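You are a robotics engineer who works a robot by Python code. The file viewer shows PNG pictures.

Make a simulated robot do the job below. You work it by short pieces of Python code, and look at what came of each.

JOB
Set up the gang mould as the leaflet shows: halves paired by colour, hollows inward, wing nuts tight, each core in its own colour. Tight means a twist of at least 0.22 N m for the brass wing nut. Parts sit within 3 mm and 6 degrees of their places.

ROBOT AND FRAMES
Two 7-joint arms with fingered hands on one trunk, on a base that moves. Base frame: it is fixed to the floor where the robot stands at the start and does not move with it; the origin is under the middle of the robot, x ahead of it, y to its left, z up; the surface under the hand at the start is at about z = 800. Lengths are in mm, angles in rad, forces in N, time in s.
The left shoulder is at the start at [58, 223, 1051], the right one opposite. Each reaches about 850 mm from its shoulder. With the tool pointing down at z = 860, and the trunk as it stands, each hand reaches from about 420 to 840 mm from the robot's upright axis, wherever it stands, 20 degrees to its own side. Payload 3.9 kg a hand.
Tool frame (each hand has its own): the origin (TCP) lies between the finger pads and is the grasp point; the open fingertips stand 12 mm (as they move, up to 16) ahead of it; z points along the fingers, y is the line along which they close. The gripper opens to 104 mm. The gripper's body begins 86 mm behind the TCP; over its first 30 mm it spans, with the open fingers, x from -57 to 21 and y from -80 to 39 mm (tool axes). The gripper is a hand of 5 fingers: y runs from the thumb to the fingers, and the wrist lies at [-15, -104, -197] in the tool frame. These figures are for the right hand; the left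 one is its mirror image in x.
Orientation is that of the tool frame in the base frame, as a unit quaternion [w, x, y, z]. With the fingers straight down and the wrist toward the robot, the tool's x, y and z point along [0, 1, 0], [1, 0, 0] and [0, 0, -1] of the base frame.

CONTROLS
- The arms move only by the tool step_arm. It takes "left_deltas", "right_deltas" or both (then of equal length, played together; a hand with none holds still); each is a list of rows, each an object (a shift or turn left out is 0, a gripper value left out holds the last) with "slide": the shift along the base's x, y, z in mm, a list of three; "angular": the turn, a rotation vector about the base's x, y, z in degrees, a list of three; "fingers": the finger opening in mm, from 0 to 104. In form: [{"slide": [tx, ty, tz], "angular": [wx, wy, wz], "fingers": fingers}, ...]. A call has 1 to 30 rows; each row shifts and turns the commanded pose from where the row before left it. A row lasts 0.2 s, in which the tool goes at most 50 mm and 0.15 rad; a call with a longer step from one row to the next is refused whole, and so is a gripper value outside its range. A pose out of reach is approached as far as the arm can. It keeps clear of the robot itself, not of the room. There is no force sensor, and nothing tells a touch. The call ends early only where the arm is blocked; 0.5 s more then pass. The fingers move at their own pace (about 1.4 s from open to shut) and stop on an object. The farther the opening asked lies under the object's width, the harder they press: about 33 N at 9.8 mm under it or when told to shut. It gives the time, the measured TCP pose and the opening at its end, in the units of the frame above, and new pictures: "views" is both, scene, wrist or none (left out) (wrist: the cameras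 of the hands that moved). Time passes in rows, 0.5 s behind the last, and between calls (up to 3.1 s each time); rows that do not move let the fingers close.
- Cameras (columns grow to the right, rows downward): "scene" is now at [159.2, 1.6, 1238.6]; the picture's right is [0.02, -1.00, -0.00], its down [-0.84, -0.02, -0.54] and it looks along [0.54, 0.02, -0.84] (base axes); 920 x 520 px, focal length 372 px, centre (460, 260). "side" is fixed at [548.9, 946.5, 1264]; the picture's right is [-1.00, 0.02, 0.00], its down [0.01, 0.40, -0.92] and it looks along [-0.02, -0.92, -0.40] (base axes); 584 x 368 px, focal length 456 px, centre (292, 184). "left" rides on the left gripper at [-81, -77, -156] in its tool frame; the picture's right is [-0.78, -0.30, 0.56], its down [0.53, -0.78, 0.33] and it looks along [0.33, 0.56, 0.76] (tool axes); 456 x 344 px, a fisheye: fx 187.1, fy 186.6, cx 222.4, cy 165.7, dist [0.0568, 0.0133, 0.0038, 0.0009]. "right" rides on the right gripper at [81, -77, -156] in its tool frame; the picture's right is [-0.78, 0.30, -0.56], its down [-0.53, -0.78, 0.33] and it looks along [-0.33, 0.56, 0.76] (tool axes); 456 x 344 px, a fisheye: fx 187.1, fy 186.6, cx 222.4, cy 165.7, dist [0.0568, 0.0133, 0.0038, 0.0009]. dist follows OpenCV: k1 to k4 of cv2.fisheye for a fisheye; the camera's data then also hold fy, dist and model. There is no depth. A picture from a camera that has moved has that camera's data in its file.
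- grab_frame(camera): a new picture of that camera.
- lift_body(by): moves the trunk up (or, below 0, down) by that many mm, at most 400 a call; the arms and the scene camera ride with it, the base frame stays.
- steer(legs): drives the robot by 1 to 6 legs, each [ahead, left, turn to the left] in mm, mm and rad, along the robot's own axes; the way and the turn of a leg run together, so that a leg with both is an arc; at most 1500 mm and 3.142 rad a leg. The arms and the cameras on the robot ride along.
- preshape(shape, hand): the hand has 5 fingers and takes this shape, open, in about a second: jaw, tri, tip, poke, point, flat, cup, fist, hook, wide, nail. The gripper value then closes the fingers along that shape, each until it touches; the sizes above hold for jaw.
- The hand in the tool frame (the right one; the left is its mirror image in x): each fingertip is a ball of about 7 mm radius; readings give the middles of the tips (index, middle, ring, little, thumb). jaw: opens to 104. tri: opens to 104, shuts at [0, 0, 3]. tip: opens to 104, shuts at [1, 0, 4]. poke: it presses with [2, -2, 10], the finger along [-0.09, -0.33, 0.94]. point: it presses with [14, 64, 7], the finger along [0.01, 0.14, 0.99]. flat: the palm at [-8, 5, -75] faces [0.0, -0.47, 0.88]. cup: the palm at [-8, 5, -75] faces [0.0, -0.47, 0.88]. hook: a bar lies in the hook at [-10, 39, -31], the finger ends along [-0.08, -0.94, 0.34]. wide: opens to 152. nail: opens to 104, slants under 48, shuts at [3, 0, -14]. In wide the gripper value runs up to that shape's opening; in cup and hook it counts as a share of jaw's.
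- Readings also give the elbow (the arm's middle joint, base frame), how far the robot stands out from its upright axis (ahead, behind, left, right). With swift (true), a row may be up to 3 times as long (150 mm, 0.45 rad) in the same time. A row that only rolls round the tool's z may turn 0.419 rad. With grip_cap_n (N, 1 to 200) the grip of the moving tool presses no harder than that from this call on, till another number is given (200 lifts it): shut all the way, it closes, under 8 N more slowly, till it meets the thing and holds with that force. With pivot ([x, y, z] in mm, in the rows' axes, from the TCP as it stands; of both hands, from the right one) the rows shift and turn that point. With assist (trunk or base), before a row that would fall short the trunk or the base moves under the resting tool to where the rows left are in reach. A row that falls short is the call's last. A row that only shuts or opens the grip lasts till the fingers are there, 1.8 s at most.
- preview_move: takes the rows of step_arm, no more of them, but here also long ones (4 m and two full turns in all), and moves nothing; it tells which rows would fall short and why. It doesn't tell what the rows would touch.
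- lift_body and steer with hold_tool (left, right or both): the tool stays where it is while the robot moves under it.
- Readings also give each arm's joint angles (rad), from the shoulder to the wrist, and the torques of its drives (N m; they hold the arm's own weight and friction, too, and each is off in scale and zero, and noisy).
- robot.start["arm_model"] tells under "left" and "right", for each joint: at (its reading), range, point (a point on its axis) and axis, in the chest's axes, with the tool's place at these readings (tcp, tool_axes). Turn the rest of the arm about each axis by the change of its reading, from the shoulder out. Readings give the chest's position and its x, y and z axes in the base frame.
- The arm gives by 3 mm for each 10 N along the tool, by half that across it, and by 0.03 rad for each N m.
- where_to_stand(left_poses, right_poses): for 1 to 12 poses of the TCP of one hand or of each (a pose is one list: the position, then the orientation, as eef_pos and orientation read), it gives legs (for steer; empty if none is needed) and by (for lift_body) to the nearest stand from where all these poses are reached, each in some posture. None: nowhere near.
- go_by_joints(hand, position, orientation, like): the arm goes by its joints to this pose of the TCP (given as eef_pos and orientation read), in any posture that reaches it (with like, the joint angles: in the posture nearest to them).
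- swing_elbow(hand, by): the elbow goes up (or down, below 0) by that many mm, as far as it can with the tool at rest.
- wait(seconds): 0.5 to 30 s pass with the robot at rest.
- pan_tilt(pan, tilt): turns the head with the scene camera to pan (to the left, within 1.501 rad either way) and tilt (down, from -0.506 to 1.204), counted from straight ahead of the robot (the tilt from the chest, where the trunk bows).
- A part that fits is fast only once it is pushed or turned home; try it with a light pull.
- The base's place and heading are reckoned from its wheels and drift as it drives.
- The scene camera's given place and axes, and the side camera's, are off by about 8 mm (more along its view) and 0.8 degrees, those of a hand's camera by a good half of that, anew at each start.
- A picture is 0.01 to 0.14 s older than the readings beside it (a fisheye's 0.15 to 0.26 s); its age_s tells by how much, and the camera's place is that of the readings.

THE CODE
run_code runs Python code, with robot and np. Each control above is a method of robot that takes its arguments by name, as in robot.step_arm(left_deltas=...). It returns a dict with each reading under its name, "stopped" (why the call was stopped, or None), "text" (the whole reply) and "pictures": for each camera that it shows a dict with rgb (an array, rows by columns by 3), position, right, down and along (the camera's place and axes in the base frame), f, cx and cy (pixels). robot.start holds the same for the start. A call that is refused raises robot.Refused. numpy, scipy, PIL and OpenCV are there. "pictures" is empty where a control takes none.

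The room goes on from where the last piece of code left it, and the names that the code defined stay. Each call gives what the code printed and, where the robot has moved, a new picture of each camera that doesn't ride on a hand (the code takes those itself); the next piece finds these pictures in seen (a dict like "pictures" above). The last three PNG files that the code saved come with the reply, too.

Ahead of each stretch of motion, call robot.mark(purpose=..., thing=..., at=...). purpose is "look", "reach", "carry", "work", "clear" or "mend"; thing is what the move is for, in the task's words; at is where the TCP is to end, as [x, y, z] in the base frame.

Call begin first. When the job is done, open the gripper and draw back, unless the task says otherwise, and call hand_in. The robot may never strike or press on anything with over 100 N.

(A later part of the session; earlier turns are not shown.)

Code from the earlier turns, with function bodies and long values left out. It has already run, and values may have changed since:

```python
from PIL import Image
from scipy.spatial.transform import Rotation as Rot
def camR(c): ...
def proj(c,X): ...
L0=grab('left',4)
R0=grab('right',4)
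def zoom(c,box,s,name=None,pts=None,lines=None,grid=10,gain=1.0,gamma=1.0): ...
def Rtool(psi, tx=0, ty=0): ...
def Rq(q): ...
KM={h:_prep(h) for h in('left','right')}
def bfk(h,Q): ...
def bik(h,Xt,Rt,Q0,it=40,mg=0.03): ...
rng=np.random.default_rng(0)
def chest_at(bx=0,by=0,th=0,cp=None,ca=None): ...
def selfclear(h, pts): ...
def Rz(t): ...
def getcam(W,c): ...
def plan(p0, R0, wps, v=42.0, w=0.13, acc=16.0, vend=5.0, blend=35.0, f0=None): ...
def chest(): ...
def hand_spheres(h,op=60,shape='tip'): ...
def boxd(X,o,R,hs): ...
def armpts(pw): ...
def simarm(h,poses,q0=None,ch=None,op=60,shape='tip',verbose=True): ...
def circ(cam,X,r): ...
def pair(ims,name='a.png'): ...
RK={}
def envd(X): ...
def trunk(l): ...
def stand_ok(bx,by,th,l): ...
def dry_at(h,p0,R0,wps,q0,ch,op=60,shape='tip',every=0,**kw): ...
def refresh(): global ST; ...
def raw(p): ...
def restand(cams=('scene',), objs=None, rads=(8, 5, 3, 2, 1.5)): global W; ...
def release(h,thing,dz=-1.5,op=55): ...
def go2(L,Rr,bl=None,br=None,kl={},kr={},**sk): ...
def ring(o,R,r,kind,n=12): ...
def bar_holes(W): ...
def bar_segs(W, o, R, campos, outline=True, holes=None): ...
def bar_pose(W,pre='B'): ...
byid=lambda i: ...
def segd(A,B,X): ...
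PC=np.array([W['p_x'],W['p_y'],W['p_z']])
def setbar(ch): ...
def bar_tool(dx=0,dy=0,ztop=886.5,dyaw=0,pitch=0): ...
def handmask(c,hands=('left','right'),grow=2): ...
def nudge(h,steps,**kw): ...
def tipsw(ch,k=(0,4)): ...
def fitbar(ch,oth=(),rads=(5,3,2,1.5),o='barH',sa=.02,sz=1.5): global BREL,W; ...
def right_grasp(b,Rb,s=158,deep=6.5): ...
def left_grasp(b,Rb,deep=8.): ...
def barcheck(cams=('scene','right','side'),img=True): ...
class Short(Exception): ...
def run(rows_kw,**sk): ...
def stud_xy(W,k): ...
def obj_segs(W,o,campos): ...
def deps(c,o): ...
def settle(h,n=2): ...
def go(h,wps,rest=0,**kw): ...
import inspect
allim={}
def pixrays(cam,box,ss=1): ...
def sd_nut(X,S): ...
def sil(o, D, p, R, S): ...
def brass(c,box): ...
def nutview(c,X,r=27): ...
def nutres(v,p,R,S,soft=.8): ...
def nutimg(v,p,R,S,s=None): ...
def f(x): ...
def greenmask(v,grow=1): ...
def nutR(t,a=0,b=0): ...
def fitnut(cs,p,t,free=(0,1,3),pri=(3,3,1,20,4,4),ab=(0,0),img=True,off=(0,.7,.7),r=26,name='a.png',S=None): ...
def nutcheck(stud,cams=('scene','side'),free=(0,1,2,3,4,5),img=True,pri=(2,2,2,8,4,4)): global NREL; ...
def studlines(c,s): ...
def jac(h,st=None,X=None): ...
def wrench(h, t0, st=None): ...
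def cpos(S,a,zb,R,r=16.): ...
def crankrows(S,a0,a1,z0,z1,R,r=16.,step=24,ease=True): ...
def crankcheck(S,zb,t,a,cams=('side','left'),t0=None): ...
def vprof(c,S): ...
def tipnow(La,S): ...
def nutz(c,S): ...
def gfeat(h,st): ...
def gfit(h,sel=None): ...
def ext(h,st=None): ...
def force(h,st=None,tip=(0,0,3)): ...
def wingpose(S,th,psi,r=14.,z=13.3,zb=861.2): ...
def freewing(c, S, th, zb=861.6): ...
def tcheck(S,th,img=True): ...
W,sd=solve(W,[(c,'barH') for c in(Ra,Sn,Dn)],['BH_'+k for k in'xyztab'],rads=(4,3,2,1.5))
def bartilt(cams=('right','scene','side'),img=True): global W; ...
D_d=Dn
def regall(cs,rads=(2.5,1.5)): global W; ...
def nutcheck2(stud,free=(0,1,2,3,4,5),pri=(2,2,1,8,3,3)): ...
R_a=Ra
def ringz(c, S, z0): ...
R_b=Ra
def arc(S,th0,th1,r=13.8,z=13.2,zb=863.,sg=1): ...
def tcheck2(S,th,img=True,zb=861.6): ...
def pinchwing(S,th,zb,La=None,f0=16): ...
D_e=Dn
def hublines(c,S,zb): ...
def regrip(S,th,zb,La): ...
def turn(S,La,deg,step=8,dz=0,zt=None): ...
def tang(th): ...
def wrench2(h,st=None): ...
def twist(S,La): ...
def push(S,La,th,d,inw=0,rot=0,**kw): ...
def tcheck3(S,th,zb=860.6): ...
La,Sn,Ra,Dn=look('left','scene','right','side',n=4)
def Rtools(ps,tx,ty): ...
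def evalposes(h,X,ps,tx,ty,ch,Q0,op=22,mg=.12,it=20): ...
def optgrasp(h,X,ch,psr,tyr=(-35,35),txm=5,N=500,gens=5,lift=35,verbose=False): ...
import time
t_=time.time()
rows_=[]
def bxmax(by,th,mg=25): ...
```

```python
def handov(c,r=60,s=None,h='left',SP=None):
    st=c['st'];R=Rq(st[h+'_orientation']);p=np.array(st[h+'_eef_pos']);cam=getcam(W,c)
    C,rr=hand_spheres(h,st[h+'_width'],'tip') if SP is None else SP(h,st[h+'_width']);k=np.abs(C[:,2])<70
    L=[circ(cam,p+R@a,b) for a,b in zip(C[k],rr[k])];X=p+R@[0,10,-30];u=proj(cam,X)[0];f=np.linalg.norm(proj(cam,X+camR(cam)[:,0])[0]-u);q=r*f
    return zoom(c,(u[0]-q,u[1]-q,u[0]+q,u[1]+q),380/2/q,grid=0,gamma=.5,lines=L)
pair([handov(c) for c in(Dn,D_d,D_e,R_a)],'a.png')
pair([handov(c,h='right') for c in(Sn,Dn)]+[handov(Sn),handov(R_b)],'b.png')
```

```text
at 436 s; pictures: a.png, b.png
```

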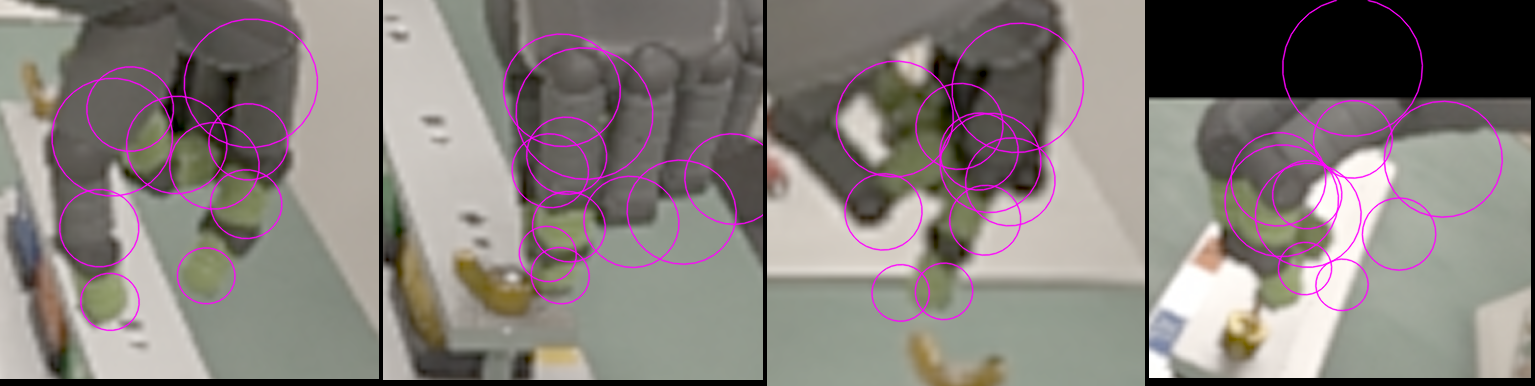

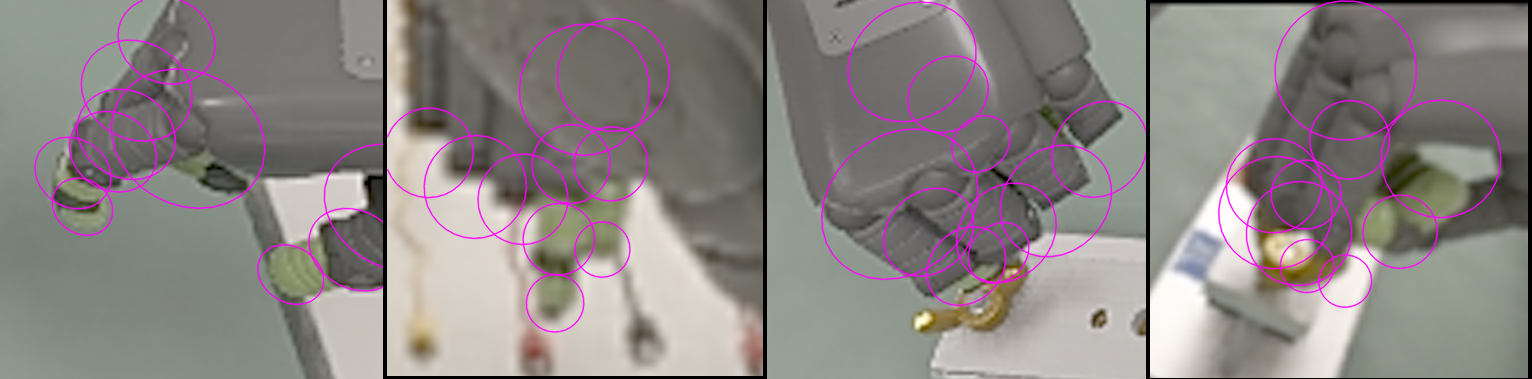

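```python
def fing(h,op):
    a=op/2;s=[((0,a+6,2),6),((1,a+10,-4),6.5),((2,a+14,-10),7.5),((3,a+17,-17),8.5),((4,a+19,-25),9),((5,a+19,-35),9.5),((0,-a-6.5,2),7.5),((0,-a-9,-5),8),((0,-a-12,-13),9),((0,-a-14,-25),10.5),
       ((-11,30,-38),9.5),((-11,14,-40),9),((-28,27,-45),9.5),((-27,10,-48),9),((-43,20,-53),9)]
    C=np.array([k for k,b in s],float);r=np.array([b for k,b in s],float)
    if h=='left':C[:,0]*=-1
    return C,r
def d_knob(X,c,z0=847,z1=860.5,r=6.6):
    q0=np.hypot(X[...,0]-c[0],X[...,1]-c[1])-r;q1=np.abs(X[...,2]-(z0+z1)/2)-(z1-z0)/2;return np.hypot(np.maximum(q0,0),np.maximum(q1,0))+np.minimum(np.maximum(q0,q1),0)
def d_fun(X,c,z0=847): return np.min([d_knob(X,c,z0,z0+17,6.3),d_knob(X,c,z0+17,z0+22,8.5),d_knob(X,c,z0+22,z0+26,10.5),d_knob(X,c,z0+26,z0+30.5,12.3)],0)
LEFTIN={'or','yel','blu','grn','f0','f1','f2','f3'}
def d_rack(X,present):
    d=np.full(X.shape[:-1],1e3)
    for k in present:d=np.minimum(d,(d_fun if k[0]=='f' else d_knob)(X,RK[k]))
    return d
def fclear(h,X,Rw,op,present):
    C,r=fing(h,op);Xw=np.array(X,float)-Rw@np.array([0,0,2.5]);return (d_rack(np.einsum('nij,kj->nki',Rw,C)+Xw[:,None],present)-r).min(1)
def optgrasp(h,X,ch,psr,tyr=(-35,35),txm=4,N=400,gens=5,lift=35,present=(),op=18,wf=3.,Qc=(1.5,.6,-2.2,.9,.3,.5,.8),Qs=(.3,.3,.4,.2,1.,.6,.8),mg=.12):
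    m=KM[h];ps=rng.uniform(*psr,N);ty=rng.uniform(*tyr,N);tx=rng.uniform(-txm,txm,N)
    Q0=np.clip(np.array(Qc)+rng.normal(size=(N,7))*Qs,m['lo']+.15,m['hi']-.15)
    for g in range(gens):
        sc,Q,pw,dh,da=evalposes(h,X,ps,tx,ty,ch,Q0,mg=mg);sc2=evalposes(h,X+[0,0,lift],ps,tx,ty,ch,Q,it=8,mg=mg)[0];df=fclear(h,X,Rtools(ps,tx,ty),op,present)
        s=np.minimum(np.minimum(sc,sc2),df*wf+10)-.1*np.abs(ty)-.5*np.abs(tx)
        o=np.argsort(-s)[:N//10];b=o[0];best=(min(sc[b],sc2[b]),ps[b],tx[b],ty[b],Q[b],pw[b],dh[b],da[b],df[b])
        k=np.r_[b,rng.choice(o,N-1)];z=np.r_[0,np.ones(N-1)]*.7**g
        ps=np.clip(ps[k]+z*rng.normal(size=N)*10,*psr);ty=np.clip(ty[k]+z*rng.normal(size=N)*6,*tyr);tx=np.clip(tx[k]+z*rng.normal(size=N)*2,-txm,txm);Q0=np.clip(Q[k]+z[:,None]*rng.normal(size=(N,7))*.2,m['lo']+.15,m['hi']-.15)
    return best
def pb(b): return 'clear %.0f psi %.0f tx %.0f ty %.0f '%b[:4]+str(b[4])+' elb '+str(b[5][3].round())+' wr '+str(b[5][5].round())+' hand %.0f arm %.0f fing %.1f'%b[6:]
order=['or','yel','blu','grn','f0','f1','f2','f3']
for S_ in[(34,20,-45,216),(25,30,-52,216)]:
    ch=chest_at(S_[0],S_[1],S_[2],*trunk(S_[3]));print(S_)
    for i,k in enumerate(order[:5]):
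        b=optgrasp('left',RK[k]*[1,1,0]+[0,0,855.5 if k[0]!='f' else 873],ch,(-150,20),present=order[i+1:],op=18 if k[0]!='f' else 27,tyr=(-30,30));print('   ',k,pb(b))
```

```text
(34, 20, -45, 216)
    or clear 45 psi -123 tx 4 ty 30 [ 1.29  1.14 -2.17  0.88  0.01  0.82  0.45] elb [ 503.  278. 1230.] wr [ 731.  212. 1041.] hand 45 arm 53 fing 14.3
    yel clear 34 psi -116 tx 1 ty 23 [ 1.43  1.   -2.45  0.84  0.2   0.81  0.61] elb [ 516.  234. 1240.] wr [ 740.  166. 1046.] hand 35 arm 34 fing 12.9
    blu clear 31 psi -114 tx 2 ty 20 [ 1.45  0.92 -2.45  0.83  0.13  0.76  0.79] elb [ 521.  206. 1241.] wr [ 741.  117. 1052.] hand 31 arm 31 fing 11.3
    grn clear 30 psi -117 tx 4 ty 20 [ 1.45  0.83 -2.44  0.8   0.07  0.73  0.86] elb [ 522.  177. 1239.] wr [ 738.   71. 1055.] hand 31 arm 30 fing 7.3
    f0 clear 32 psi -128 tx 4 ty 27 [ 1.46  0.8  -2.41  0.81  0.11  0.75  0.64] elb [ 522.  166. 1241.] wr [ 735.   44. 1063.] hand 33 arm 32 fing 7.7
(25, 30, -52, 216)
    or clear 43 psi -122 tx 1 ty 30 [ 1.24  1.28 -2.18  0.9   0.13  0.84  0.38] elb [ 510.  274. 1235.] wr [ 733.  217. 1038.] hand 43 arm 56 fing 14.2
    yel clear 37 psi -118 tx -0 ty 26 [ 1.4   1.17 -2.43  0.9   0.26  0.81  0.47] elb [ 522.  239. 1244.] wr [ 738.  174. 1041.] hand 37 arm 37 fing 14.2
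    blu clear 34 psi -116 tx 2 ty 21 [ 1.46  1.09 -2.44  0.92  0.13  0.72  0.71] elb [ 528.  211. 1249.] wr [ 738.  118. 1051.] hand 34 arm 34 fing 12.1
    grn clear 33 psi -117 tx 4 ty 21 [ 1.47  1.01 -2.45  0.9   0.1   0.68  0.79] elb [ 531.  184. 1248.] wr [ 736.   74. 1053.] hand 34 arm 33 fing 8.1
    f0 clear 35 psi -130 tx 4 ty 30 [ 1.49  0.97 -2.43  0.91  0.17  0.7   0.51] elb [ 532.  173. 1250.] wr [ 732.   50. 1059.] hand 36 arm 35 fing 8.3
at 436 s; pictures: none, as the robot has not moved
```

```python
for S_ in[(31,-30,-45,216),(20,-30,-52,216),(10,-30,-65,216)]:
    ch=chest_at(S_[0],S_[1],S_[2],*trunk(S_[3]));print(S_,stand_ok(*S_))
    for i,k in list(enumerate(order))[4:]:
        b=optgrasp('left',RK[k]*[1,1,0]+[0,0,873],ch,(-170,-60),present=order[i+1:],op=27,tyr=(-10,35),lift=25);print('   ',k,pb(b))
ro=['f3','f2','f1','f0']
for by,th_ in((0,45),(60,45),(60,55)):
    S_=(bxmax(by,th_),by,th_,216);ch=chest_at(S_[0],S_[1],S_[2],*trunk(S_[3]));print(np.round(S_))
    for i,k in enumerate(ro):
        b=optgrasp('right',RK[k]*[1,1,0]+[0,0,873],ch,(40,170),present=ro[i+1:],op=27,tyr=(-35,10),lift=25);print('   ',k,pb(b))
```

```text
(31, -30, -45, 216) True
    f0 clear 33 psi -126 tx 3 ty 27 [ 1.47  0.91 -2.41  0.86  0.1   0.78  0.6 ] elb [ 519.  151. 1247.] wr [ 735.   45. 1063.] hand 33 arm 33 fing 7.4
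    f1 clear 30 psi -125 tx 4 ty 26 [ 1.49  0.82 -2.43  0.86  0.09  0.71  0.7 ] elb [ 520.  124. 1248.] wr [ 728.    0. 1065.] hand 37 arm 30 fing 6.8
    f2 clear 29 psi -124 tx 4 ty 23 [ 1.46  0.7  -2.44  0.72  0.09  0.76  0.82] elb [ 516.   84. 1238.] wr [ 733.  -45. 1068.] hand 30 arm 29 fing 6.6
    f3 clear 24 psi -118 tx 4 ty 21 [ 1.44  0.59 -2.43  0.65  0.04  0.72  1.02] elb [ 510.   51. 1231.] wr [ 725.  -91. 1072.] hand 35 arm 24 fing 989.5
(20, -30, -52, 216) True
    f0 clear 34 psi -129 tx 4 ty 29 [ 1.49  1.09 -2.43  0.94  0.13  0.77  0.49] elb [ 524.  150. 1254.] wr [ 734.   47. 1061.] hand 34 arm 35 fing 8.0
    f1 clear 29 psi -122 tx 1 ty 28 [ 1.49  1.02 -2.45  0.95  0.23  0.69  0.54] elb [ 526.  128. 1253.] wr [ 726.   13. 1057.] hand 40 arm 29 fing 6.6
    f2 clear 31 psi -125 tx 3 ty 26 [ 1.48  0.9  -2.45  0.85  0.15  0.72  0.69] elb [ 526.   89. 1248.] wr [ 731.  -38. 1064.] hand 32 arm 31 fing 7.1
    f3 clear 30 psi -122 tx 4 ty 21 [ 1.46  0.79 -2.41  0.74  0.04  0.72  0.93] elb [ 522.   52. 1240.] wr [ 730.  -89. 1071.] hand 30 arm 30 fing 989.5
(10, -30, -65, 216) False
    f0 clear 34 psi -128 tx 1 ty 31 [ 1.45  1.44 -2.42  1.04  0.23  0.79  0.32] elb [ 531.  146. 1260.] wr [ 734.   59. 1053.] hand 34 arm 35 fing 8.1
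    f1 clear 29 psi -121 tx 1 ty 29 [ 1.48  1.41 -2.37  1.11  0.15  0.62  0.5 ] elb [ 534.  134. 1261.] wr [ 722.   13. 1056.] hand 44 arm 29 fing 6.4
    f2 clear 29 psi -123 tx 4 ty 26 [ 1.56  1.3  -2.45  1.09  0.05  0.57  0.68] elb [ 541.   98. 1266.] wr [ 721.  -40. 1065.] hand 42 arm 29 fing 6.3
    f3 clear 33 psi -122 tx 1 ty 25 [ 1.47  1.2  -2.35  0.99  0.09  0.63  0.74] elb [ 542.   68. 1254.] wr [ 728.  -74. 1062.] hand 33 arm 33 fing 989.5
[ 24.   0.  45. 216.]
    f3 clear 37 psi 122 tx -2 ty -35 [ 0.84  1.32 -1.69  0.69  0.02  1.16  0.23] elb [ 459. -321. 1213.] wr [ 709. -345. 1043.] hand 38 arm 37 fing 9.5
    f2 clear 17 psi 114 tx 2 ty -18 [ 1.39  1.22 -2.35  0.78  0.    1.01  0.67] elb [ 486. -281. 1246.] wr [ 733. -268. 1070.] hand 18 arm 17 fing 6.0
    f1 clear 18 psi 112 tx 0 ty -18 [ 1.44  1.17 -2.41  0.82  0.06  0.94  0.71] elb [ 493. -264. 1249.] wr [ 734. -231. 1068.] hand 18 arm 18 fing 5.4
    f0 clear 21 psi 111 tx 0 ty -19 [ 1.47  1.11 -2.42  0.85  0.08  0.87  0.73] elb [ 499. -247. 1251.] wr [ 734. -193. 1067.] hand 21 arm 21 fing 989.5
[ 27.  60.  45. 216.]
    f3 clear 25 psi 106 tx -2 ty -35 [ 0.07  1.45 -0.89  0.89  0.06  0.93  0.3 ] elb [ 429. -310. 1228.] wr [ 668. -332. 1043.] hand 38 arm 25 fing 5.0
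    f2 clear 17 psi 117 tx 4 ty -19 [ 1.37  1.26 -2.43  0.7   0.07  1.11  0.54] elb [ 483. -233. 1244.] wr [ 732. -262. 1074.] hand 18 arm 17 fing 6.8
    f1 clear 19 psi 115 tx 3 ty -19 [ 1.41  1.23 -2.42  0.77  0.05  1.03  0.6 ] elb [ 488. -225. 1248.] wr [ 734. -226. 1071.] hand 19 arm 20 fing 6.3
    f0 clear 22 psi 116 tx 4 ty -20 [ 1.45  1.21 -2.39  0.86 -0.03  0.92  0.66] elb [ 492. -217. 1253.] wr [ 733. -184. 1072.] hand 22 arm 22 fing 989.5
[ 16.  60.  55. 216.]
    f3 clear 23 psi 102 tx -4 ty -35 [ 2.48  2.16 -2.43  0.87 -0.94  1.14  0.69] elb [ 379. -298. 1138.] wr [ 664. -334. 1039.] hand 37 arm 23 fing 4.3
    f2 clear 18 psi 117 tx 3 ty -19 [ 1.14  1.46 -2.31  0.7   0.2   1.16  0.43] elb [ 492. -214. 1248.] wr [ 732. -266. 1071.] hand 18 arm 18 fing 7.1
    f1 clear 21 psi 119 tx 4 ty -21 [ 1.37  1.47 -2.43  0.83  0.1   1.03  0.46] elb [ 493. -213. 1258.] wr [ 732. -226. 1071.] hand 21 arm 21 fing 7.6
    f0 clear 22 psi 114 tx 2 ty -20 [ 1.39  1.45 -2.37  0.89  0.06  0.94  0.59] elb [ 496. -206. 1258.] wr [ 732. -190. 1068.] hand 22 arm 22 fing 989.5
at 436 s; pictures: none, as the robot has not moved
```

```python
STN=(20,-30,-52,216);CH=chest_at(STN[0],STN[1],STN[2],*trunk(216));print(CH[0],chest()[0],trunk(170))
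def fkw(h,q,ch):
    X,R,pts,_=bfk(h,np.array([q],float));return ch[1]@X[0]+ch[0],ch[1]@R[0],pts[0]@ch[1].T+ch[0]
q_now=np.array(ST['left_joint angles']);p1,R1_,pw=fkw('left',q_now,CH);print(q_now,p1,np.degrees(np.arctan2(R1_[1,1],R1_[0,1])),pw[[1,3,5]].round())
HOLE={k:PC+Rz(W['p_th'])@[0,v,0] for k,v in dict(yel=114.2,grn=38.07,blu=-114.2).items()};HOLE['or']=PC+Rz(W['p_th'])@[0,-38.07,0]
for k,v in dict(f0=131.4,f1=55.27,f2=-55.27,f3=-131.4).items():HOLE[k]=PC+Rz(W['p_th'])@[0,v,0]
for k in HOLE:HOLE[k][2]=860.6
Rg=Rtool(-120,0,26)
def pinch_at(X,R): return np.array(X,float)-R@[0,0,2.5]
G=pinch_at(RK['or']*[1,1,0]+[0,0,855.5],Rg)
wp=[(np.array([450,150,975.]),Rtool(-160,0,20)),(np.array([560,260,940.]),Rtool(-135,0,26)),(np.array([720,230,905.]),Rg),(G+[0,0,28],Rg),(G,Rg)]
o=dry_at('left',p1,R1_,wp,q_now,CH,op=20,every=2)
```

```text
[   0.71   -5.3  1281.32] [  80.9    0.5 1231.6] (array([ -24.5,    0. , 1233.4]), array([[ 1.  ,  0.  ,  0.01],
       [ 0.  ,  1.  ,  0.  ],
       [-0.01,  0.  ,  1.  ]]))
[ 1.09  1.14 -1.35  2.11  1.93 -1.59 -1.73] [358.49 -65.2  986.3 ] 155.01119684340475 [[ 200.  102. 1282.]
 [ 514.  171. 1214.]
 [ 445. -123. 1184.]]
sim: rows 25 max err 38.3 end q [ 0.66  1.3  -1.33  0.71  2.86 -1.05 -2.57] elbow [ 487.  239. 1201.] {('arm', 'leaf'): (37, 24, 7), ('arm', 'wall'): (59, 24, 9), ('hand', 'leaf'): (34, 12, 16), ('hand', 'wall'): (25, 23, 0), ('hand', 'table'): (43, 24, 9)}
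   margins [1.12 0.45 0.   0.3  0.   0.45 0.13] self 183 min elbow bend 0.71
    [ 1.08  1.2  -1.34  2.13  1.93 -1.56 -1.75] [ 511.  189. 1221.] [ 452. -106. 1185.]
    [ 1.    1.46 -1.33  2.2   1.96 -1.4  -1.87] [ 485.  263. 1256.] [ 478.  -31. 1184.]
    [ 0.94  1.74 -1.39  2.21  2.05 -1.23 -2.08] [ 442.  323. 1305.] [ 501.   53. 1182.]
    [ 0.93  1.95 -1.52  2.15  2.21 -1.1  -2.34] [ 396.  358. 1343.] [ 518.  136. 1176.]
    [ 0.98  2.08 -1.68  2.03  2.39 -1.07 -2.59] [ 359.  379. 1360.] [ 529.  218. 1168.]
    [ 1.05  2.12 -1.81  1.85  2.53 -1.09 -2.74] [ 345.  388. 1354.] [ 548.  284. 1154.]
    [ 1.14  2.1  -1.93  1.63  2.66 -1.12 -2.83] [ 346.  391. 1338.] [ 568.  342. 1137.]
    [ 1.23  2.02 -2.05  1.39  2.79 -1.16 -2.87] [ 362.  386. 1315.] [ 595.  382. 1121.]
    [ 1.4   1.85 -2.18  1.13  2.86 -1.18 -2.8 ] [ 406.  358. 1283.] [ 651.  371. 1105.]
    [ 1.85  1.72 -2.57  0.92  2.86 -1.15 -2.69] [ 437.  328. 1255.] [ 695.  346. 1096.]
    [ 1.84  1.62 -2.57  1.05  2.86 -0.94 -2.56] [ 459.  304. 1264.] [ 708.  267. 1095.]
    [ 0.72  1.38 -1.38  0.81  2.86 -1.04 -2.54] [ 485.  254. 1223.] [ 743.  217. 1067.]
    [ 0.66  1.3  -1.33  0.71  2.86 -1.05 -2.57] [ 487.  239. 1201.] [ 744.  213. 1042.]
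at 436 s; pictures: none, as the robot has not moved
```

```python
for i,k in enumerate(order):
    X=RK[k]*[1,1,0]+[0,0,855.5 if k[0]!='f' else 873]
    b=optgrasp('left',X,CH,(-170,-60),present=order[i+1:],op=18 if k[0]!='f' else 27,tyr=(-10,32),lift=30,Qc=(1.4,.9,-2.2,.9,2.6,-.7,-2.4),Qs=(.3,.3,.3,.2,.1,.2,.3),N=250);print(k,pb(b))
# swivel dependence in the flipped family
def swivels(h,p,R,ch,q0):
    out=[];q=np.array([q0],float)
    for sg in(1,-1):
        q=np.array([q0],float)
        for i in range(25):
            X,Rr_,pts,axs=bfk(h,q);J=np.concatenate([np.cross(axs,X[:,None]-pts),200*axs],2)[0].T;nv=np.linalg.svd(J)[2][-1];nv*=np.sign(nv[2])*sg
            q,err,pts=bik(h,ch[1].T@(p-ch[0]),ch[1].T@R,q+nv*.1,it=8,mg=0.)
            if err[0]>1 or abs(q[0,2])>2.565:break
            pw=pts[0]@ch[1].T+ch[0];A,ra=armpts(pw);out.append((q[0].copy(),pw[3],min((v-ra).min() for v in envd(A).values())))
    return sorted(out,key=lambda a:a[0][2])
for k in('grn','f3'):
    Rg=Rtool(-120,2,24);G=pinch_at(RK[k]*[1,1,0]+[0,0,855.5 if k[0]!='f' else 873],Rg);q,err,_=bik('left',CH[1].T@(G-CH[0]),CH[1].T@Rg,np.array([[1.4,.9,-2.3,.9,.1,.7,.7]]))
    for a in swivels('left',G,Rg,CH,q[0])[::3]:print(k,a[0],a[1].round(),round(a[2]))
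```

```text
or clear 41 psi -114 tx -0 ty 32 [ 0.02  1.3  -0.5   0.91  2.65 -0.87 -2.5 ] elb [ 459.  279. 1185.] wr [ 714.  220. 1032.] hand 41 arm 42 fing 12.4
yel clear 26 psi -111 tx 3 ty 16 [ 1.    1.29 -1.69  0.84  2.74 -0.88 -2.17] elb [ 500.  220. 1220.] wr [ 745.  148. 1057.] hand 27 arm 26 fing 9.5
blu clear 26 psi -111 tx 4 ty 16 [ 1.12  1.23 -1.82  0.87  2.73 -0.83 -2.09] elb [ 508.  200. 1222.] wr [ 744.  106. 1058.] hand 27 arm 26 fing 9.2
grn clear 25 psi -115 tx 4 ty 17 [ 1.19  1.16 -1.89  0.86  2.74 -0.82 -2.11] elb [ 514.  177. 1221.] wr [ 744.   68. 1057.] hand 25 arm 25 fing 5.9
f0 clear 30 psi -122 tx 4 ty 23 [ 1.27  1.14 -1.93  0.93  2.73 -0.77 -2.2 ] elb [ 517.  168. 1229.] wr [ 737.   34. 1069.] hand 30 arm 31 fing 5.9
f1 clear 26 psi -122 tx 4 ty 24 [ 1.3   1.08 -1.96  0.93  2.74 -0.7  -2.17] elb [ 521.  147. 1228.] wr [ 730.   -3. 1068.] hand 35 arm 26 fing 6.0
f2 clear 24 psi -120 tx 4 ty 19 [ 1.33  0.93 -2.02  0.79  2.73 -0.77 -2.  ] elb [ 523.   99. 1224.] wr [ 737.  -54. 1073.] hand 25 arm 24 fing 4.6
f3 clear 24 psi -120 tx 4 ty 19 [ 1.32  0.83 -2.01  0.69  2.73 -0.78 -1.96] elb [ 520.   65. 1216.] wr [ 735.  -94. 1073.] hand 25 arm 24 fing 989.5
grn [ 1.47  1.1  -2.54  0.9   0.27  0.79  0.53] [ 522.  156. 1250.] 29
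grn [ 1.36  1.16 -2.27  0.9   0.03  0.78  0.64] [ 518.  173. 1238.] 24
grn [ 1.25  1.18 -2.06  0.9  -0.13  0.78  0.72] [ 514.  183. 1229.] 20
grn [ 1.13  1.2  -1.84  0.9  -0.29  0.79  0.79] [ 510.  191. 1219.] 16
grn [ 1.    1.21 -1.62  0.9  -0.43  0.81  0.85] [ 506.  198. 1208.] 12
grn [ 0.87  1.21 -1.4   0.9  -0.57  0.83  0.91] [ 501.  203. 1197.] 8
grn [ 0.74  1.19 -1.18  0.9  -0.71  0.86  0.97] [ 496.  207. 1185.] 3
grn [ 0.62  1.17 -0.95  0.9  -0.86  0.9   1.02] [ 490.  210. 1172.] -2
grn [ 0.52  1.13 -0.73  0.9  -1.01  0.95  1.07] [ 484.  211. 1157.] -10
grn [ 0.43  1.08 -0.51  0.9  -1.17  1.01  1.11] [ 476.  210. 1140.] -18
f3 [ 1.51  0.79 -2.55  0.81  0.29  0.66  0.76] [ 523.   52. 1250.] 26
f3 [ 1.44  0.84 -2.32  0.81  0.01  0.65  0.89] [ 524.   69. 1238.] 25
f3 [ 1.37  0.87 -2.14  0.81 -0.2   0.66  0.99] [ 523.   80. 1227.] 22
f3 [ 1.3   0.9  -1.95  0.81 -0.4   0.68  1.08] [ 521.   89. 1215.] 17
f3 [ 1.21  0.91 -1.75  0.81 -0.59  0.7   1.16] [ 519.   96. 1203.] 12
f3 [ 1.12  0.92 -1.55  0.81 -0.77  0.74  1.23] [ 515.  102. 1189.] 7
f3 [ 1.03  0.91 -1.33  0.81 -0.95  0.79  1.29] [ 510.  106. 1175.] 1
f3 [ 0.94  0.89 -1.12  0.81 -1.12  0.84  1.33] [ 505.  108. 1159.] -5
f3 [ 0.86  0.86 -0.9   0.81 -1.3   0.9   1.36] [ 498.  107. 1143.] -12
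f3 [ 0.79  0.81 -0.68  0.81 -1.47  0.98  1.38] [ 490.  103. 1127.] -19
at 436 s; pictures: none, as the robot has not moved
```

```python
def ikq(h,p,R,q0,ch,mg=0.):
    q,err,_=bik(h,ch[1].T@(np.array(p,float)-ch[0]),ch[1].T@R,np.array([q0],float),it=40,mg=mg);return q[0],err[0]
def jposes(h,qs,ch,step=.085):
    from scipy.interpolate import CubicSpline
    qs=np.array(qs,float);s=np.r_[0,np.cumsum(np.linalg.norm(np.diff(qs,axis=0),axis=1))];cs=CubicSpline(s,qs,bc_type='natural');ss=np.linspace(0,s[-1],300)
    P_=[fkw(h,q,ch)[:2] for q in cs(ss)];d=np.r_[0,np.cumsum([max(np.linalg.norm(b[0]-a[0])/38,np.linalg.norm(Rot.from_matrix(b[1]@a[1].T).as_rotvec())/.13) for a,b in zip(P_[:-1],P_[1:])])]
    T=d[-1];x=np.linspace(0,T,400);v=np.minimum(1,np.minimum(np.sqrt(.06+.8*x),np.sqrt(.02+.5*(T-x))));tt=np.r_[0,np.cumsum(np.diff(x)/(.5*(v[1:]+v[:-1])))];n=int(np.ceil(tt[-1]))
    Q=cs(np.interp(np.interp(np.arange(1,n+1)*tt[-1]/n,tt,x),d,ss));return [(*fkw(h,q,ch)[:2],None) for q in Q],Q
Rg=Rtool(-120,0,27);ENT=np.array([690,225,915.])
qe,e=ikq('left',ENT,Rg,[1.3,1.4,-2.2,1.,0.1,.9,.3],CH);print(qe,e)
for a in swivels('left',ENT,Rg,CH,qe)[::4]:print(a[0],a[1].round(),round(a[2]))
for qm in([1.2,1.5,-1.7,2.0,.6,-.7,-.3],[1.2,1.6,-1.8,2.0,.3,-.6,0],[1.2,1.7,-1.9,2.1,0,-.5,0.2]):
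    ps,Q=jposes('left',[q_now,qm,qe],CH);o=simarm('left',ps,q0=q_now,ch=CH,op=26)
    for k in range(0,len(o),3):print('  ',k,ps[k][0].round(),'z axis',ps[k][1][:,2],'plan',Q[k],'sim',o[k][0])
```

```text
[ 1.39  1.74 -2.23  1.02 -0.12  1.11  0.37] 4.252138424634316e-13
[ 2.03  1.89 -2.45  1.02 -0.61  1.19  0.6 ] [ 402.  355. 1227.] 136
[ 2.03  1.89 -2.45  1.02 -0.61  1.19  0.6 ] [ 402.  355. 1227.] 136
[ 2.03  1.89 -2.45  1.02 -0.61  1.19  0.6 ] [ 402.  355. 1227.] 136
[ 2.09  1.92 -2.45  1.02 -0.67  1.21  0.63] [ 399.  356. 1219.] 136
[ 2.09  1.92 -2.45  1.02 -0.67  1.21  0.63] [ 399.  356. 1219.] 136
[ 1.77  1.81 -2.41  1.02 -0.36  1.14  0.49] [ 417.  347. 1255.] 134
[ 1.47  1.75 -2.27  1.02 -0.16  1.11  0.39] [ 430.  337. 1273.] 133
[ 1.08  1.71 -2.03  1.02  0.01  1.11  0.3 ] [ 441.  326. 1286.] 131
[ 0.77  1.69 -1.8   1.02  0.11  1.11  0.25] [ 447.  318. 1293.] 130
[ 0.46  1.69 -1.56  1.02  0.2   1.11  0.21] [ 453.  311. 1298.] 130
[ 0.16  1.69 -1.33  1.02  0.28  1.12  0.17] [ 459.  303. 1303.] 129
[-0.15  1.71 -1.1   1.02  0.38  1.14  0.12] [ 466.  293. 1307.] 128
[-0.46  1.74 -0.9   1.02  0.51  1.17  0.06] [ 474.  280. 1311.] 127
sim: rows 26 max err 0.0 end q [ 0.96  1.7  -1.94  1.02  0.05  1.11  0.28] elbow [ 444.  322. 1289.] {('arm', 'leaf'): (-3, 18, 9), ('arm', 'gusset'): (17, 16, 9), ('hand', 'leaf'): (-30, 14, 6), ('hand', 'gusset'): (-9, 16, 3), ('hand', 'wall'): (53, 19, 9)}
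   0 [365. -65. 982.] z axis [ 0.05  0.   -1.  ] plan [ 1.09  1.15 -1.35  2.11  1.89 -1.58 -1.7 ] sim [ 1.09  1.15 -1.35  2.11  1.89 -1.58 -1.7 ]
   3 [412. -65. 961.] z axis [ 0.28  0.05 -0.96] plan [ 1.11  1.21 -1.4   2.12  1.67 -1.47 -1.45] sim [ 1.09  1.21 -1.38  2.12  1.67 -1.48 -1.45]
   6 [466. -63. 947.] z axis [ 0.48  0.12 -0.87] plan [ 1.12  1.27 -1.46  2.13  1.42 -1.34 -1.18] sim [ 1.07  1.27 -1.39  2.13  1.41 -1.36 -1.18]
   9 [524. -63. 943.] z axis [ 0.62  0.17 -0.77] plan [ 1.14  1.35 -1.52  2.12  1.15 -1.19 -0.89] sim [ 1.03  1.34 -1.39  2.12  1.14 -1.21 -0.9 ]
   12 [589. -63. 946.] z axis [ 0.71  0.18 -0.69] plan [ 1.17  1.43 -1.61  2.09  0.86 -0.97 -0.57] sim [ 0.97  1.43 -1.39  2.09  0.85 -0.99 -0.59]
   15 [670. -54. 953.] z axis [ 0.77  0.07 -0.63] plan [ 1.22  1.53 -1.75  1.94  0.5  -0.56 -0.2 ] sim [ 0.88  1.53 -1.4   1.94  0.51 -0.57 -0.22]
   18 [737.  26. 934.] z axis [ 0.73 -0.16 -0.66] plan [ 1.3   1.64 -1.97  1.56  0.15  0.19  0.14] sim [ 1.14  1.64 -1.83  1.56  0.22  0.19  0.08]
   21 [726. 137. 915.] z axis [ 0.57 -0.23 -0.79] plan [ 1.35  1.7  -2.13  1.24 -0.02  0.74  0.29] sim [ 1.03  1.68 -1.87  1.24  0.09  0.75  0.22]
   24 [695. 216. 914.] z axis [ 0.41 -0.23 -0.88] plan [ 1.39  1.73 -2.22  1.05 -0.11  1.07  0.36] sim [ 0.96  1.7  -1.93  1.05  0.05  1.07  0.28]
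sim: rows 26 max err 0.0 end q [ 1.16  1.71 -2.08  1.02 -0.02  1.11  0.32] elbow [ 439.  328. 1284.] {('arm', 'leaf'): (0, 18, 9), ('arm', 'gusset'): (36, 17, 9), ('hand', 'leaf'): (-37, 17, 2), ('hand', 'gusset'): (-17, 17, 1)}
   0 [365. -64. 982.] z axis [ 0.05  0.01 -1.  ] plan [ 1.09  1.15 -1.35  2.11  1.89 -1.58 -1.7 ] sim [ 1.09  1.15 -1.35  2.11  1.89 -1.58 -1.7 ]
   3 [412. -54. 960.] z axis [ 0.29  0.08 -0.95] plan [ 1.1   1.21 -1.41  2.13  1.66 -1.5  -1.45] sim [ 1.09  1.21 -1.39  2.13  1.66 -1.51 -1.45]
   6 [463. -43. 947.] z axis [ 0.5   0.17 -0.85] plan [ 1.11  1.29 -1.46  2.16  1.4  -1.4  -1.17] sim [ 1.07  1.28 -1.41  2.16  1.4  -1.42 -1.17]
   9 [516. -33. 942.] z axis [ 0.63  0.24 -0.74] plan [ 1.12  1.36 -1.53  2.17  1.13 -1.28 -0.87] sim [ 1.03  1.36 -1.42  2.17  1.12 -1.3  -0.88]
   12 [571. -27. 944.] z axis [ 0.71  0.28 -0.64] plan [ 1.14  1.45 -1.61  2.16  0.82 -1.12 -0.55] sim [ 0.97  1.45 -1.43  2.16  0.82 -1.13 -0.56]
   15 [635. -22. 950.] z axis [ 0.77  0.22 -0.6 ] plan [ 1.17  1.55 -1.73  2.09  0.47 -0.83 -0.18] sim [ 0.9   1.55 -1.45  2.09  0.47 -0.83 -0.18]
   18 [711.  27. 927.] z axis [ 0.75 -0.03 -0.66] plan [ 1.26  1.67 -1.95  1.73  0.08 -0.07  0.21] sim [ 1.11  1.66 -1.81  1.73 -0.12 -0.07  0.43]
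   21 [718. 135. 905.] z axis [ 0.58 -0.18 -0.8 ] plan [ 1.34  1.71 -2.12  1.31 -0.06  0.64  0.33] sim [ 1.22  1.71 -2.03  1.31 -0.01  0.64  0.3 ]
   24 [694. 216. 913.] z axis [ 0.41 -0.22 -0.88] plan [ 1.39  1.73 -2.22  1.05 -0.12  1.06  0.37] sim [ 1.17  1.71 -2.08  1.05 -0.02  1.06  0.32]
sim: rows 27 max err 0.0 end q [ 1.42  1.74 -2.25  1.02 -0.13  1.11  0.38] elbow [ 431.  335. 1275.] {('arm', 'leaf'): (10, 20, 9), ('hand', 'leaf'): (-35, 19, 2), ('hand', 'gusset'): (-21, 19, 2)}
   0 [365. -63. 982.] z axis [ 0.05  0.01 -1.  ] plan [ 1.09  1.15 -1.35  2.11  1.89 -1.58 -1.7 ] sim [ 1.09  1.15 -1.35  2.11  1.89 -1.58 -1.7 ]
   3 [409. -46. 960.] z axis [ 0.31  0.08 -0.95] plan [ 1.1   1.22 -1.41  2.16  1.64 -1.51 -1.45] sim [ 1.08  1.22 -1.4   2.16  1.64 -1.52 -1.45]
   6 [456. -30. 948.] z axis [ 0.53  0.16 -0.84] plan [ 1.1   1.3  -1.48  2.21  1.36 -1.43 -1.17] sim [ 1.06  1.3  -1.43  2.21  1.36 -1.44 -1.18]
   9 [501. -17. 945.] z axis [ 0.67  0.22 -0.7 ] plan [ 1.11  1.39 -1.55  2.26  1.06 -1.33 -0.87] sim [ 1.01  1.39 -1.44  2.26  1.06 -1.34 -0.88]
   12 [545. -11. 952.] z axis [ 0.76  0.25 -0.6 ] plan [ 1.13  1.49 -1.64  2.29  0.74 -1.19 -0.55] sim [ 0.96  1.49 -1.46  2.29  0.74 -1.2  -0.56]
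   15 [587. -12. 961.] z axis [ 0.81  0.2  -0.55] plan [ 1.15  1.59 -1.75  2.28  0.37 -0.96 -0.18] sim [ 0.9   1.59 -1.5   2.28  0.36 -0.96 -0.17]
   18 [645.  10. 935.] z axis [ 0.78 -0.02 -0.62] plan [ 1.22  1.72 -1.94  2.01 -0.06 -0.34  0.27] sim [ 0.91  1.71 -1.67  2.01 -0.17 -0.34  0.41]
   21 [683. 102. 891.] z axis [ 0.61 -0.13 -0.78] plan [ 1.3   1.74 -2.09  1.55 -0.15  0.37  0.37] sim [ 1.41  1.76 -2.17  1.55 -0.23  0.37  0.44]
   24 [692. 199. 903.] z axis [ 0.44 -0.2  -0.88] plan [ 1.37  1.74 -2.2   1.14 -0.13  0.95  0.37] sim [ 1.42  1.74 -2.23  1.14 -0.15  0.96  0.39]
at 436 s; pictures: none, as the robot has not moved
```

```python
from scipy.interpolate import CubicSpline
def pathscore(h,qs,ch,N=36):
    qs=np.array(qs,float);s=np.r_[0,np.cumsum(np.linalg.norm(np.diff(qs,axis=0),axis=1))];Q=CubicSpline(s,qs,bc_type='natural')(np.linspace(0,s[-1],N))
    X,R,pts,_=bfk(h,Q);X=X@ch[1].T+ch[0];R=ch[1]@R;pw=pts@ch[1].T+ch[0];C,r=hand_spheres(h,26);HC=np.einsum('nij,kj->nki',R,C)+X[:,None]
    e=envd(HC);A,ra=armpts(pw);ea=envd(A);d=min((e['leaf']-r).min(),(e['gusset']-r).min(),(e['wall']-r).min()+10,(HC[...,2]-r).min()-860+25,(ea['leaf']-ra).min())
    L=np.maximum(np.linalg.norm(np.diff(X,axis=0),axis=1)/38,np.linalg.norm(Rot.from_matrix(R[1:]@R[:-1].transpose(0,2,1)).as_rotvec(),axis=1)/.13).sum()
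    m=np.minimum(Q-KM[h]['lo'],KM[h]['hi']-Q).min()
    return min(d,62)-L*1.0-max(0,.2-m)*200,d,L
def optflip(q0,qe,init,gens=25,N=60):
    x=np.array(init,float);sg=.25;best=pathscore('left',[q0,*x,qe],CH)
    for g in range(gens):
        for i in range(N):
            y_=x+rng.normal(size=x.shape)*sg*(rng.random(x.shape)<.4);y_[1,5]=min(y_[1,5],-.55);y_[1,4]=min(y_[1,4],.35)
            s=pathscore('left',[q0,*y_,qe],CH)
            if s[0]>best[0]:best=s;x=y_
        sg*=.92
    return x,best
qe=ikq('left',ENT,Rg,[1.3,1.72,-2.17,1.02,-.1,1.1,.35],CH)[0]
x,b=optflip(q_now,qe,[[1.1,1.8,-1.6,2.2,1.3,-1.1,-1.2],[1.1,2.2,-1.9,2.1,.3,-.6,-.2]]);print(x,b)
ps,Q=jposes('left',[q_now,*x,qe],CH);o=simarm('left',ps,q0=q_now,ch=CH,op=26)
for k in range(0,len(o),2):print('  ',k,ps[k][0].round(),'z axis',ps[k][1][:,2],'plan',Q[k],'sim',o[k][0],o[k][2][3].round())
XFLIP=x
```

```text
[[ 1.36  2.07 -1.89  2.27  1.57 -1.34 -1.57]
 [ 1.26  2.11 -1.98  1.9   0.35 -0.55 -0.28]] (np.float64(33.0279957356605), np.float64(62.18926250263155), np.float64(28.9720042643395))
sim: rows 32 max err 0.0 end q [ 0.64  1.69 -1.7   1.02  0.15  1.11  0.23] elbow [ 450.  315. 1295.] {}
   0 [369. -53. 984.] z axis [ 0.03  0.02 -1.  ] plan [ 1.11  1.19 -1.37  2.12  1.91 -1.58 -1.73] sim [ 1.09  1.19 -1.35  2.12  1.91 -1.59 -1.73] [ 512.  184. 1220.]
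   2 [403.   5. 978.] z axis [ 0.12  0.09 -0.99] plan [ 1.17  1.39 -1.49  2.16  1.87 -1.54 -1.73] sim [ 1.05  1.38 -1.37  2.16  1.86 -1.56 -1.72] [ 495.  242. 1245.]
   4 [426.  75. 973.] z axis [ 0.18  0.17 -0.97] plan [ 1.24  1.62 -1.63  2.2   1.8  -1.49 -1.72] sim [ 1.    1.62 -1.4   2.2   1.81 -1.48 -1.72] [ 462.  301. 1283.]
   6 [431. 145. 966.] z axis [ 0.22  0.26 -0.94] plan [ 1.31  1.86 -1.77  2.24  1.71 -1.42 -1.67] sim [ 0.95  1.85 -1.49  2.24  1.75 -1.32 -1.69] [ 417.  345. 1325.]
   8 [430. 200. 956.] z axis [ 0.25  0.36 -0.9 ] plan [ 1.35  2.05 -1.89  2.27  1.58 -1.35 -1.59] sim [ 0.91  2.02 -1.6   2.27  1.67 -1.14 -1.6 ] [ 380.  366. 1356.]
   10 [438. 242. 946.] z axis [ 0.29  0.46 -0.84] plan [ 1.38  2.17 -1.96  2.26  1.43 -1.28 -1.45] sim [ 0.89  2.1  -1.69  2.26  1.53 -0.99 -1.42] [ 359.  375. 1373.]
   12 [461. 277. 941.] z axis [ 0.34  0.56 -0.75] plan [ 1.38  2.23 -1.99  2.24  1.25 -1.19 -1.28] sim [ 0.89  2.14 -1.76  2.24  1.33 -0.89 -1.18] [ 347.  379. 1380.]
   14 [497. 306. 942.] z axis [ 0.4   0.65 -0.65] plan [ 1.36  2.26 -2.01  2.2   1.06 -1.09 -1.09] sim [ 0.93  2.16 -1.82  2.2   1.09 -0.84 -0.92] [ 339.  384. 1377.]
   16 [545. 327. 949.] z axis [ 0.46  0.7  -0.54] plan [ 1.34  2.24 -2.01  2.14  0.86 -0.98 -0.86] sim [ 1.03  2.17 -1.88  2.14  0.84 -0.82 -0.68] [ 330.  392. 1364.]
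   18 [607. 333. 962.] z axis [ 0.55  0.7  -0.45] plan [ 1.31  2.2  -1.99  2.05  0.63 -0.82 -0.61] sim [ 1.17  2.17 -1.94  2.05  0.61 -0.77 -0.5 ] [ 325.  400. 1340.]
   20 [676. 315. 971.] z axis [ 0.67  0.62 -0.41] plan [ 1.27  2.12 -1.98  1.92  0.38 -0.59 -0.32] sim [ 1.34  2.14 -2.01  1.92  0.42 -0.61 -0.4 ] [ 328.  404. 1309.]
   22 [728. 278. 961.] z axis [ 0.78  0.43 -0.46] plan [ 1.25  2.02 -1.99  1.73  0.17 -0.26 -0.06] sim [ 1.42  2.06 -2.06  1.73  0.42 -0.28 -0.39] [ 350.  394. 1293.]
   24 [743. 247. 937.] z axis [ 0.78  0.21 -0.59] plan [ 1.25  1.93 -2.03  1.54  0.05  0.11  0.11] sim [ 1.11  1.91 -1.95  1.54  0.55  0.13 -0.34] [ 396.  363. 1316.]
   26 [734. 229. 917.] z axis [ 0.7   0.02 -0.72] plan [ 1.26  1.85 -2.08  1.35 -0.02  0.48  0.22] sim [ 0.78  1.81 -1.78  1.35  0.41  0.51 -0.07] [ 428.  335. 1319.]
   28 [712. 223. 910.] z axis [ 0.54 -0.14 -0.83] plan [ 1.29  1.78 -2.13  1.16 -0.06  0.83  0.3 ] sim [ 0.67  1.74 -1.72  1.16  0.24  0.85  0.12] [ 443.  322. 1307.]
   30 [694. 224. 913.] z axis [ 0.42 -0.21 -0.88] plan [ 1.3   1.74 -2.17  1.05 -0.08  1.06  0.34] sim [ 0.65  1.7  -1.7   1.05  0.16  1.06  0.22] [ 449.  316. 1297.]
at 436 s; pictures: none, as the robot has not moved
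```

```python
qE=o[-1][0]
def tgt(k): return RK[k]*[1,1,0]+[0,0,855.5 if k[0]!='f' else 873]
def simpath(q0,wp,ch=None,op=22,**kw):
    ch=ch or CH;p0,R0,_=fkw('left',q0,ch);ps=plan(p0,R0,wp,**kw);o=simarm('left',ps,q0=q0,ch=ch,op=op,verbose=False)
    Q=np.array([a[0] for a in o]);pw=np.array([a[2] for a in o]);A,ra=armpts(pw);da=min((v-ra).min() for v in envd(A).values())
    C,r=hand_spheres('left',op);HC=np.array([C@R.T+p for p,R,f in ps]);e=envd(HC);dl=min((e['leaf']-r).min(),(e['gusset']-r).min());dw=(e['wall']-r).min()
    mg=np.minimum(Q-KM['left']['lo'],KM['left']['hi']-Q).min(0);sc=selfclear('left',(pw-ch[0])@ch[1]).min()
    return dict(q=Q[-1],Q=Q,err=max(a[1] for a in o),arm=da,leaf=dl,wall=dw,mg=mg,self=sc,n=len(ps),elb=pw[-1,3],ps=ps)
def ps_(d): return 'n %d err %.1f arm %.0f leaf %.0f wall %.0f self %.0f margin %.2f(j%d) q '%(d['n'],d['err'],d['arm'],d['leaf'],d['wall'],d['self'],d['mg'].min(),d['mg'].argmin()+1)+str(d['q'])
for q0 in(qE,qe):
    for k in order:
        Rg=Rtool(-121,2,26 if k in('or','yel') else 24);G=pinch_at(tgt(k),Rg);d=simpath(q0,[(np.array([735,130,905.]),Rg),(G+[0,0,35],Rg),(G,Rg)]);print(k,ps_(d))
```

```text
or n 8 err 0.0 arm 37 leaf 79 wall 28 self 195 margin 0.73(j4) q [ 0.74  1.32 -1.46  0.76 -0.25  1.    0.56]
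yel n 8 err 0.0 arm 20 leaf 69 wall 28 self 194 margin 0.81(j4) q [ 0.78  1.31 -1.44  0.84 -0.34  0.92  0.65]
blu n 9 err 0.0 arm 12 leaf 59 wall 23 self 191 margin 0.82(j4) q [ 0.84  1.25 -1.42  0.86 -0.47  0.9   0.8 ]
grn n 10 err 0.0 arm 9 leaf 45 wall 24 self 188 margin 0.85(j4) q [ 0.89  1.2  -1.42  0.88 -0.56  0.85  0.89]
f0 n 11 err 0.0 arm 16 leaf 43 wall 25 self 185 margin 0.89(j2) q [ 0.96  1.17 -1.42  0.94 -0.68  0.81  1.04]
f1 n 12 err 0.0 arm 13 leaf 38 wall 25 self 179 margin 0.88(j4) q [ 1.    1.09 -1.43  0.92 -0.75  0.79  1.12]
f2 n 13 err 0.0 arm 9 leaf 34 wall 26 self 172 margin 0.83(j4) q [ 1.04  1.01 -1.44  0.87 -0.8   0.78  1.18]
f3 n 14 err 0.0 arm 5 leaf 29 wall 27 self 164 margin 0.76(j4) q [ 1.08  0.91 -1.45  0.79 -0.84  0.78  1.23]
or n 8 err 0.0 arm 39 leaf 79 wall 28 self 194 margin 0.40(j3) q [ 1.14  1.3  -2.11  0.76  0.09  0.99  0.43]
yel n 8 err 0.0 arm 25 leaf 69 wall 28 self 193 margin 0.41(j3) q [ 1.18  1.28 -2.09  0.84  0.01  0.9   0.5 ]
blu n 9 err 0.0 arm 22 leaf 59 wall 23 self 190 margin 0.41(j3) q [ 1.21  1.23 -2.06  0.86 -0.09  0.86  0.63]
grn n 10 err 0.0 arm 21 leaf 45 wall 24 self 186 margin 0.41(j3) q [ 1.24  1.18 -2.04  0.88 -0.14  0.8   0.71]
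f0 n 11 err 0.0 arm 30 leaf 43 wall 25 self 184 margin 0.41(j3) q [ 1.31  1.15 -2.03  0.94 -0.26  0.75  0.85]
f1 n 12 err 0.0 arm 25 leaf 38 wall 25 self 178 margin 0.41(j3) q [ 1.32  1.07 -2.03  0.91 -0.28  0.71  0.91]
f2 n 13 err 0.0 arm 21 leaf 34 wall 26 self 171 margin 0.41(j3) q [ 1.32  0.98 -2.03  0.87 -0.3   0.69  0.97]
f3 n 14 err 0.0 arm 19 leaf 29 wall 27 self 163 margin 0.41(j3) q [ 1.32  0.88 -2.02  0.79 -0.31  0.69  1.02]
at 436 s; pictures: none, as the robot has not moved
```

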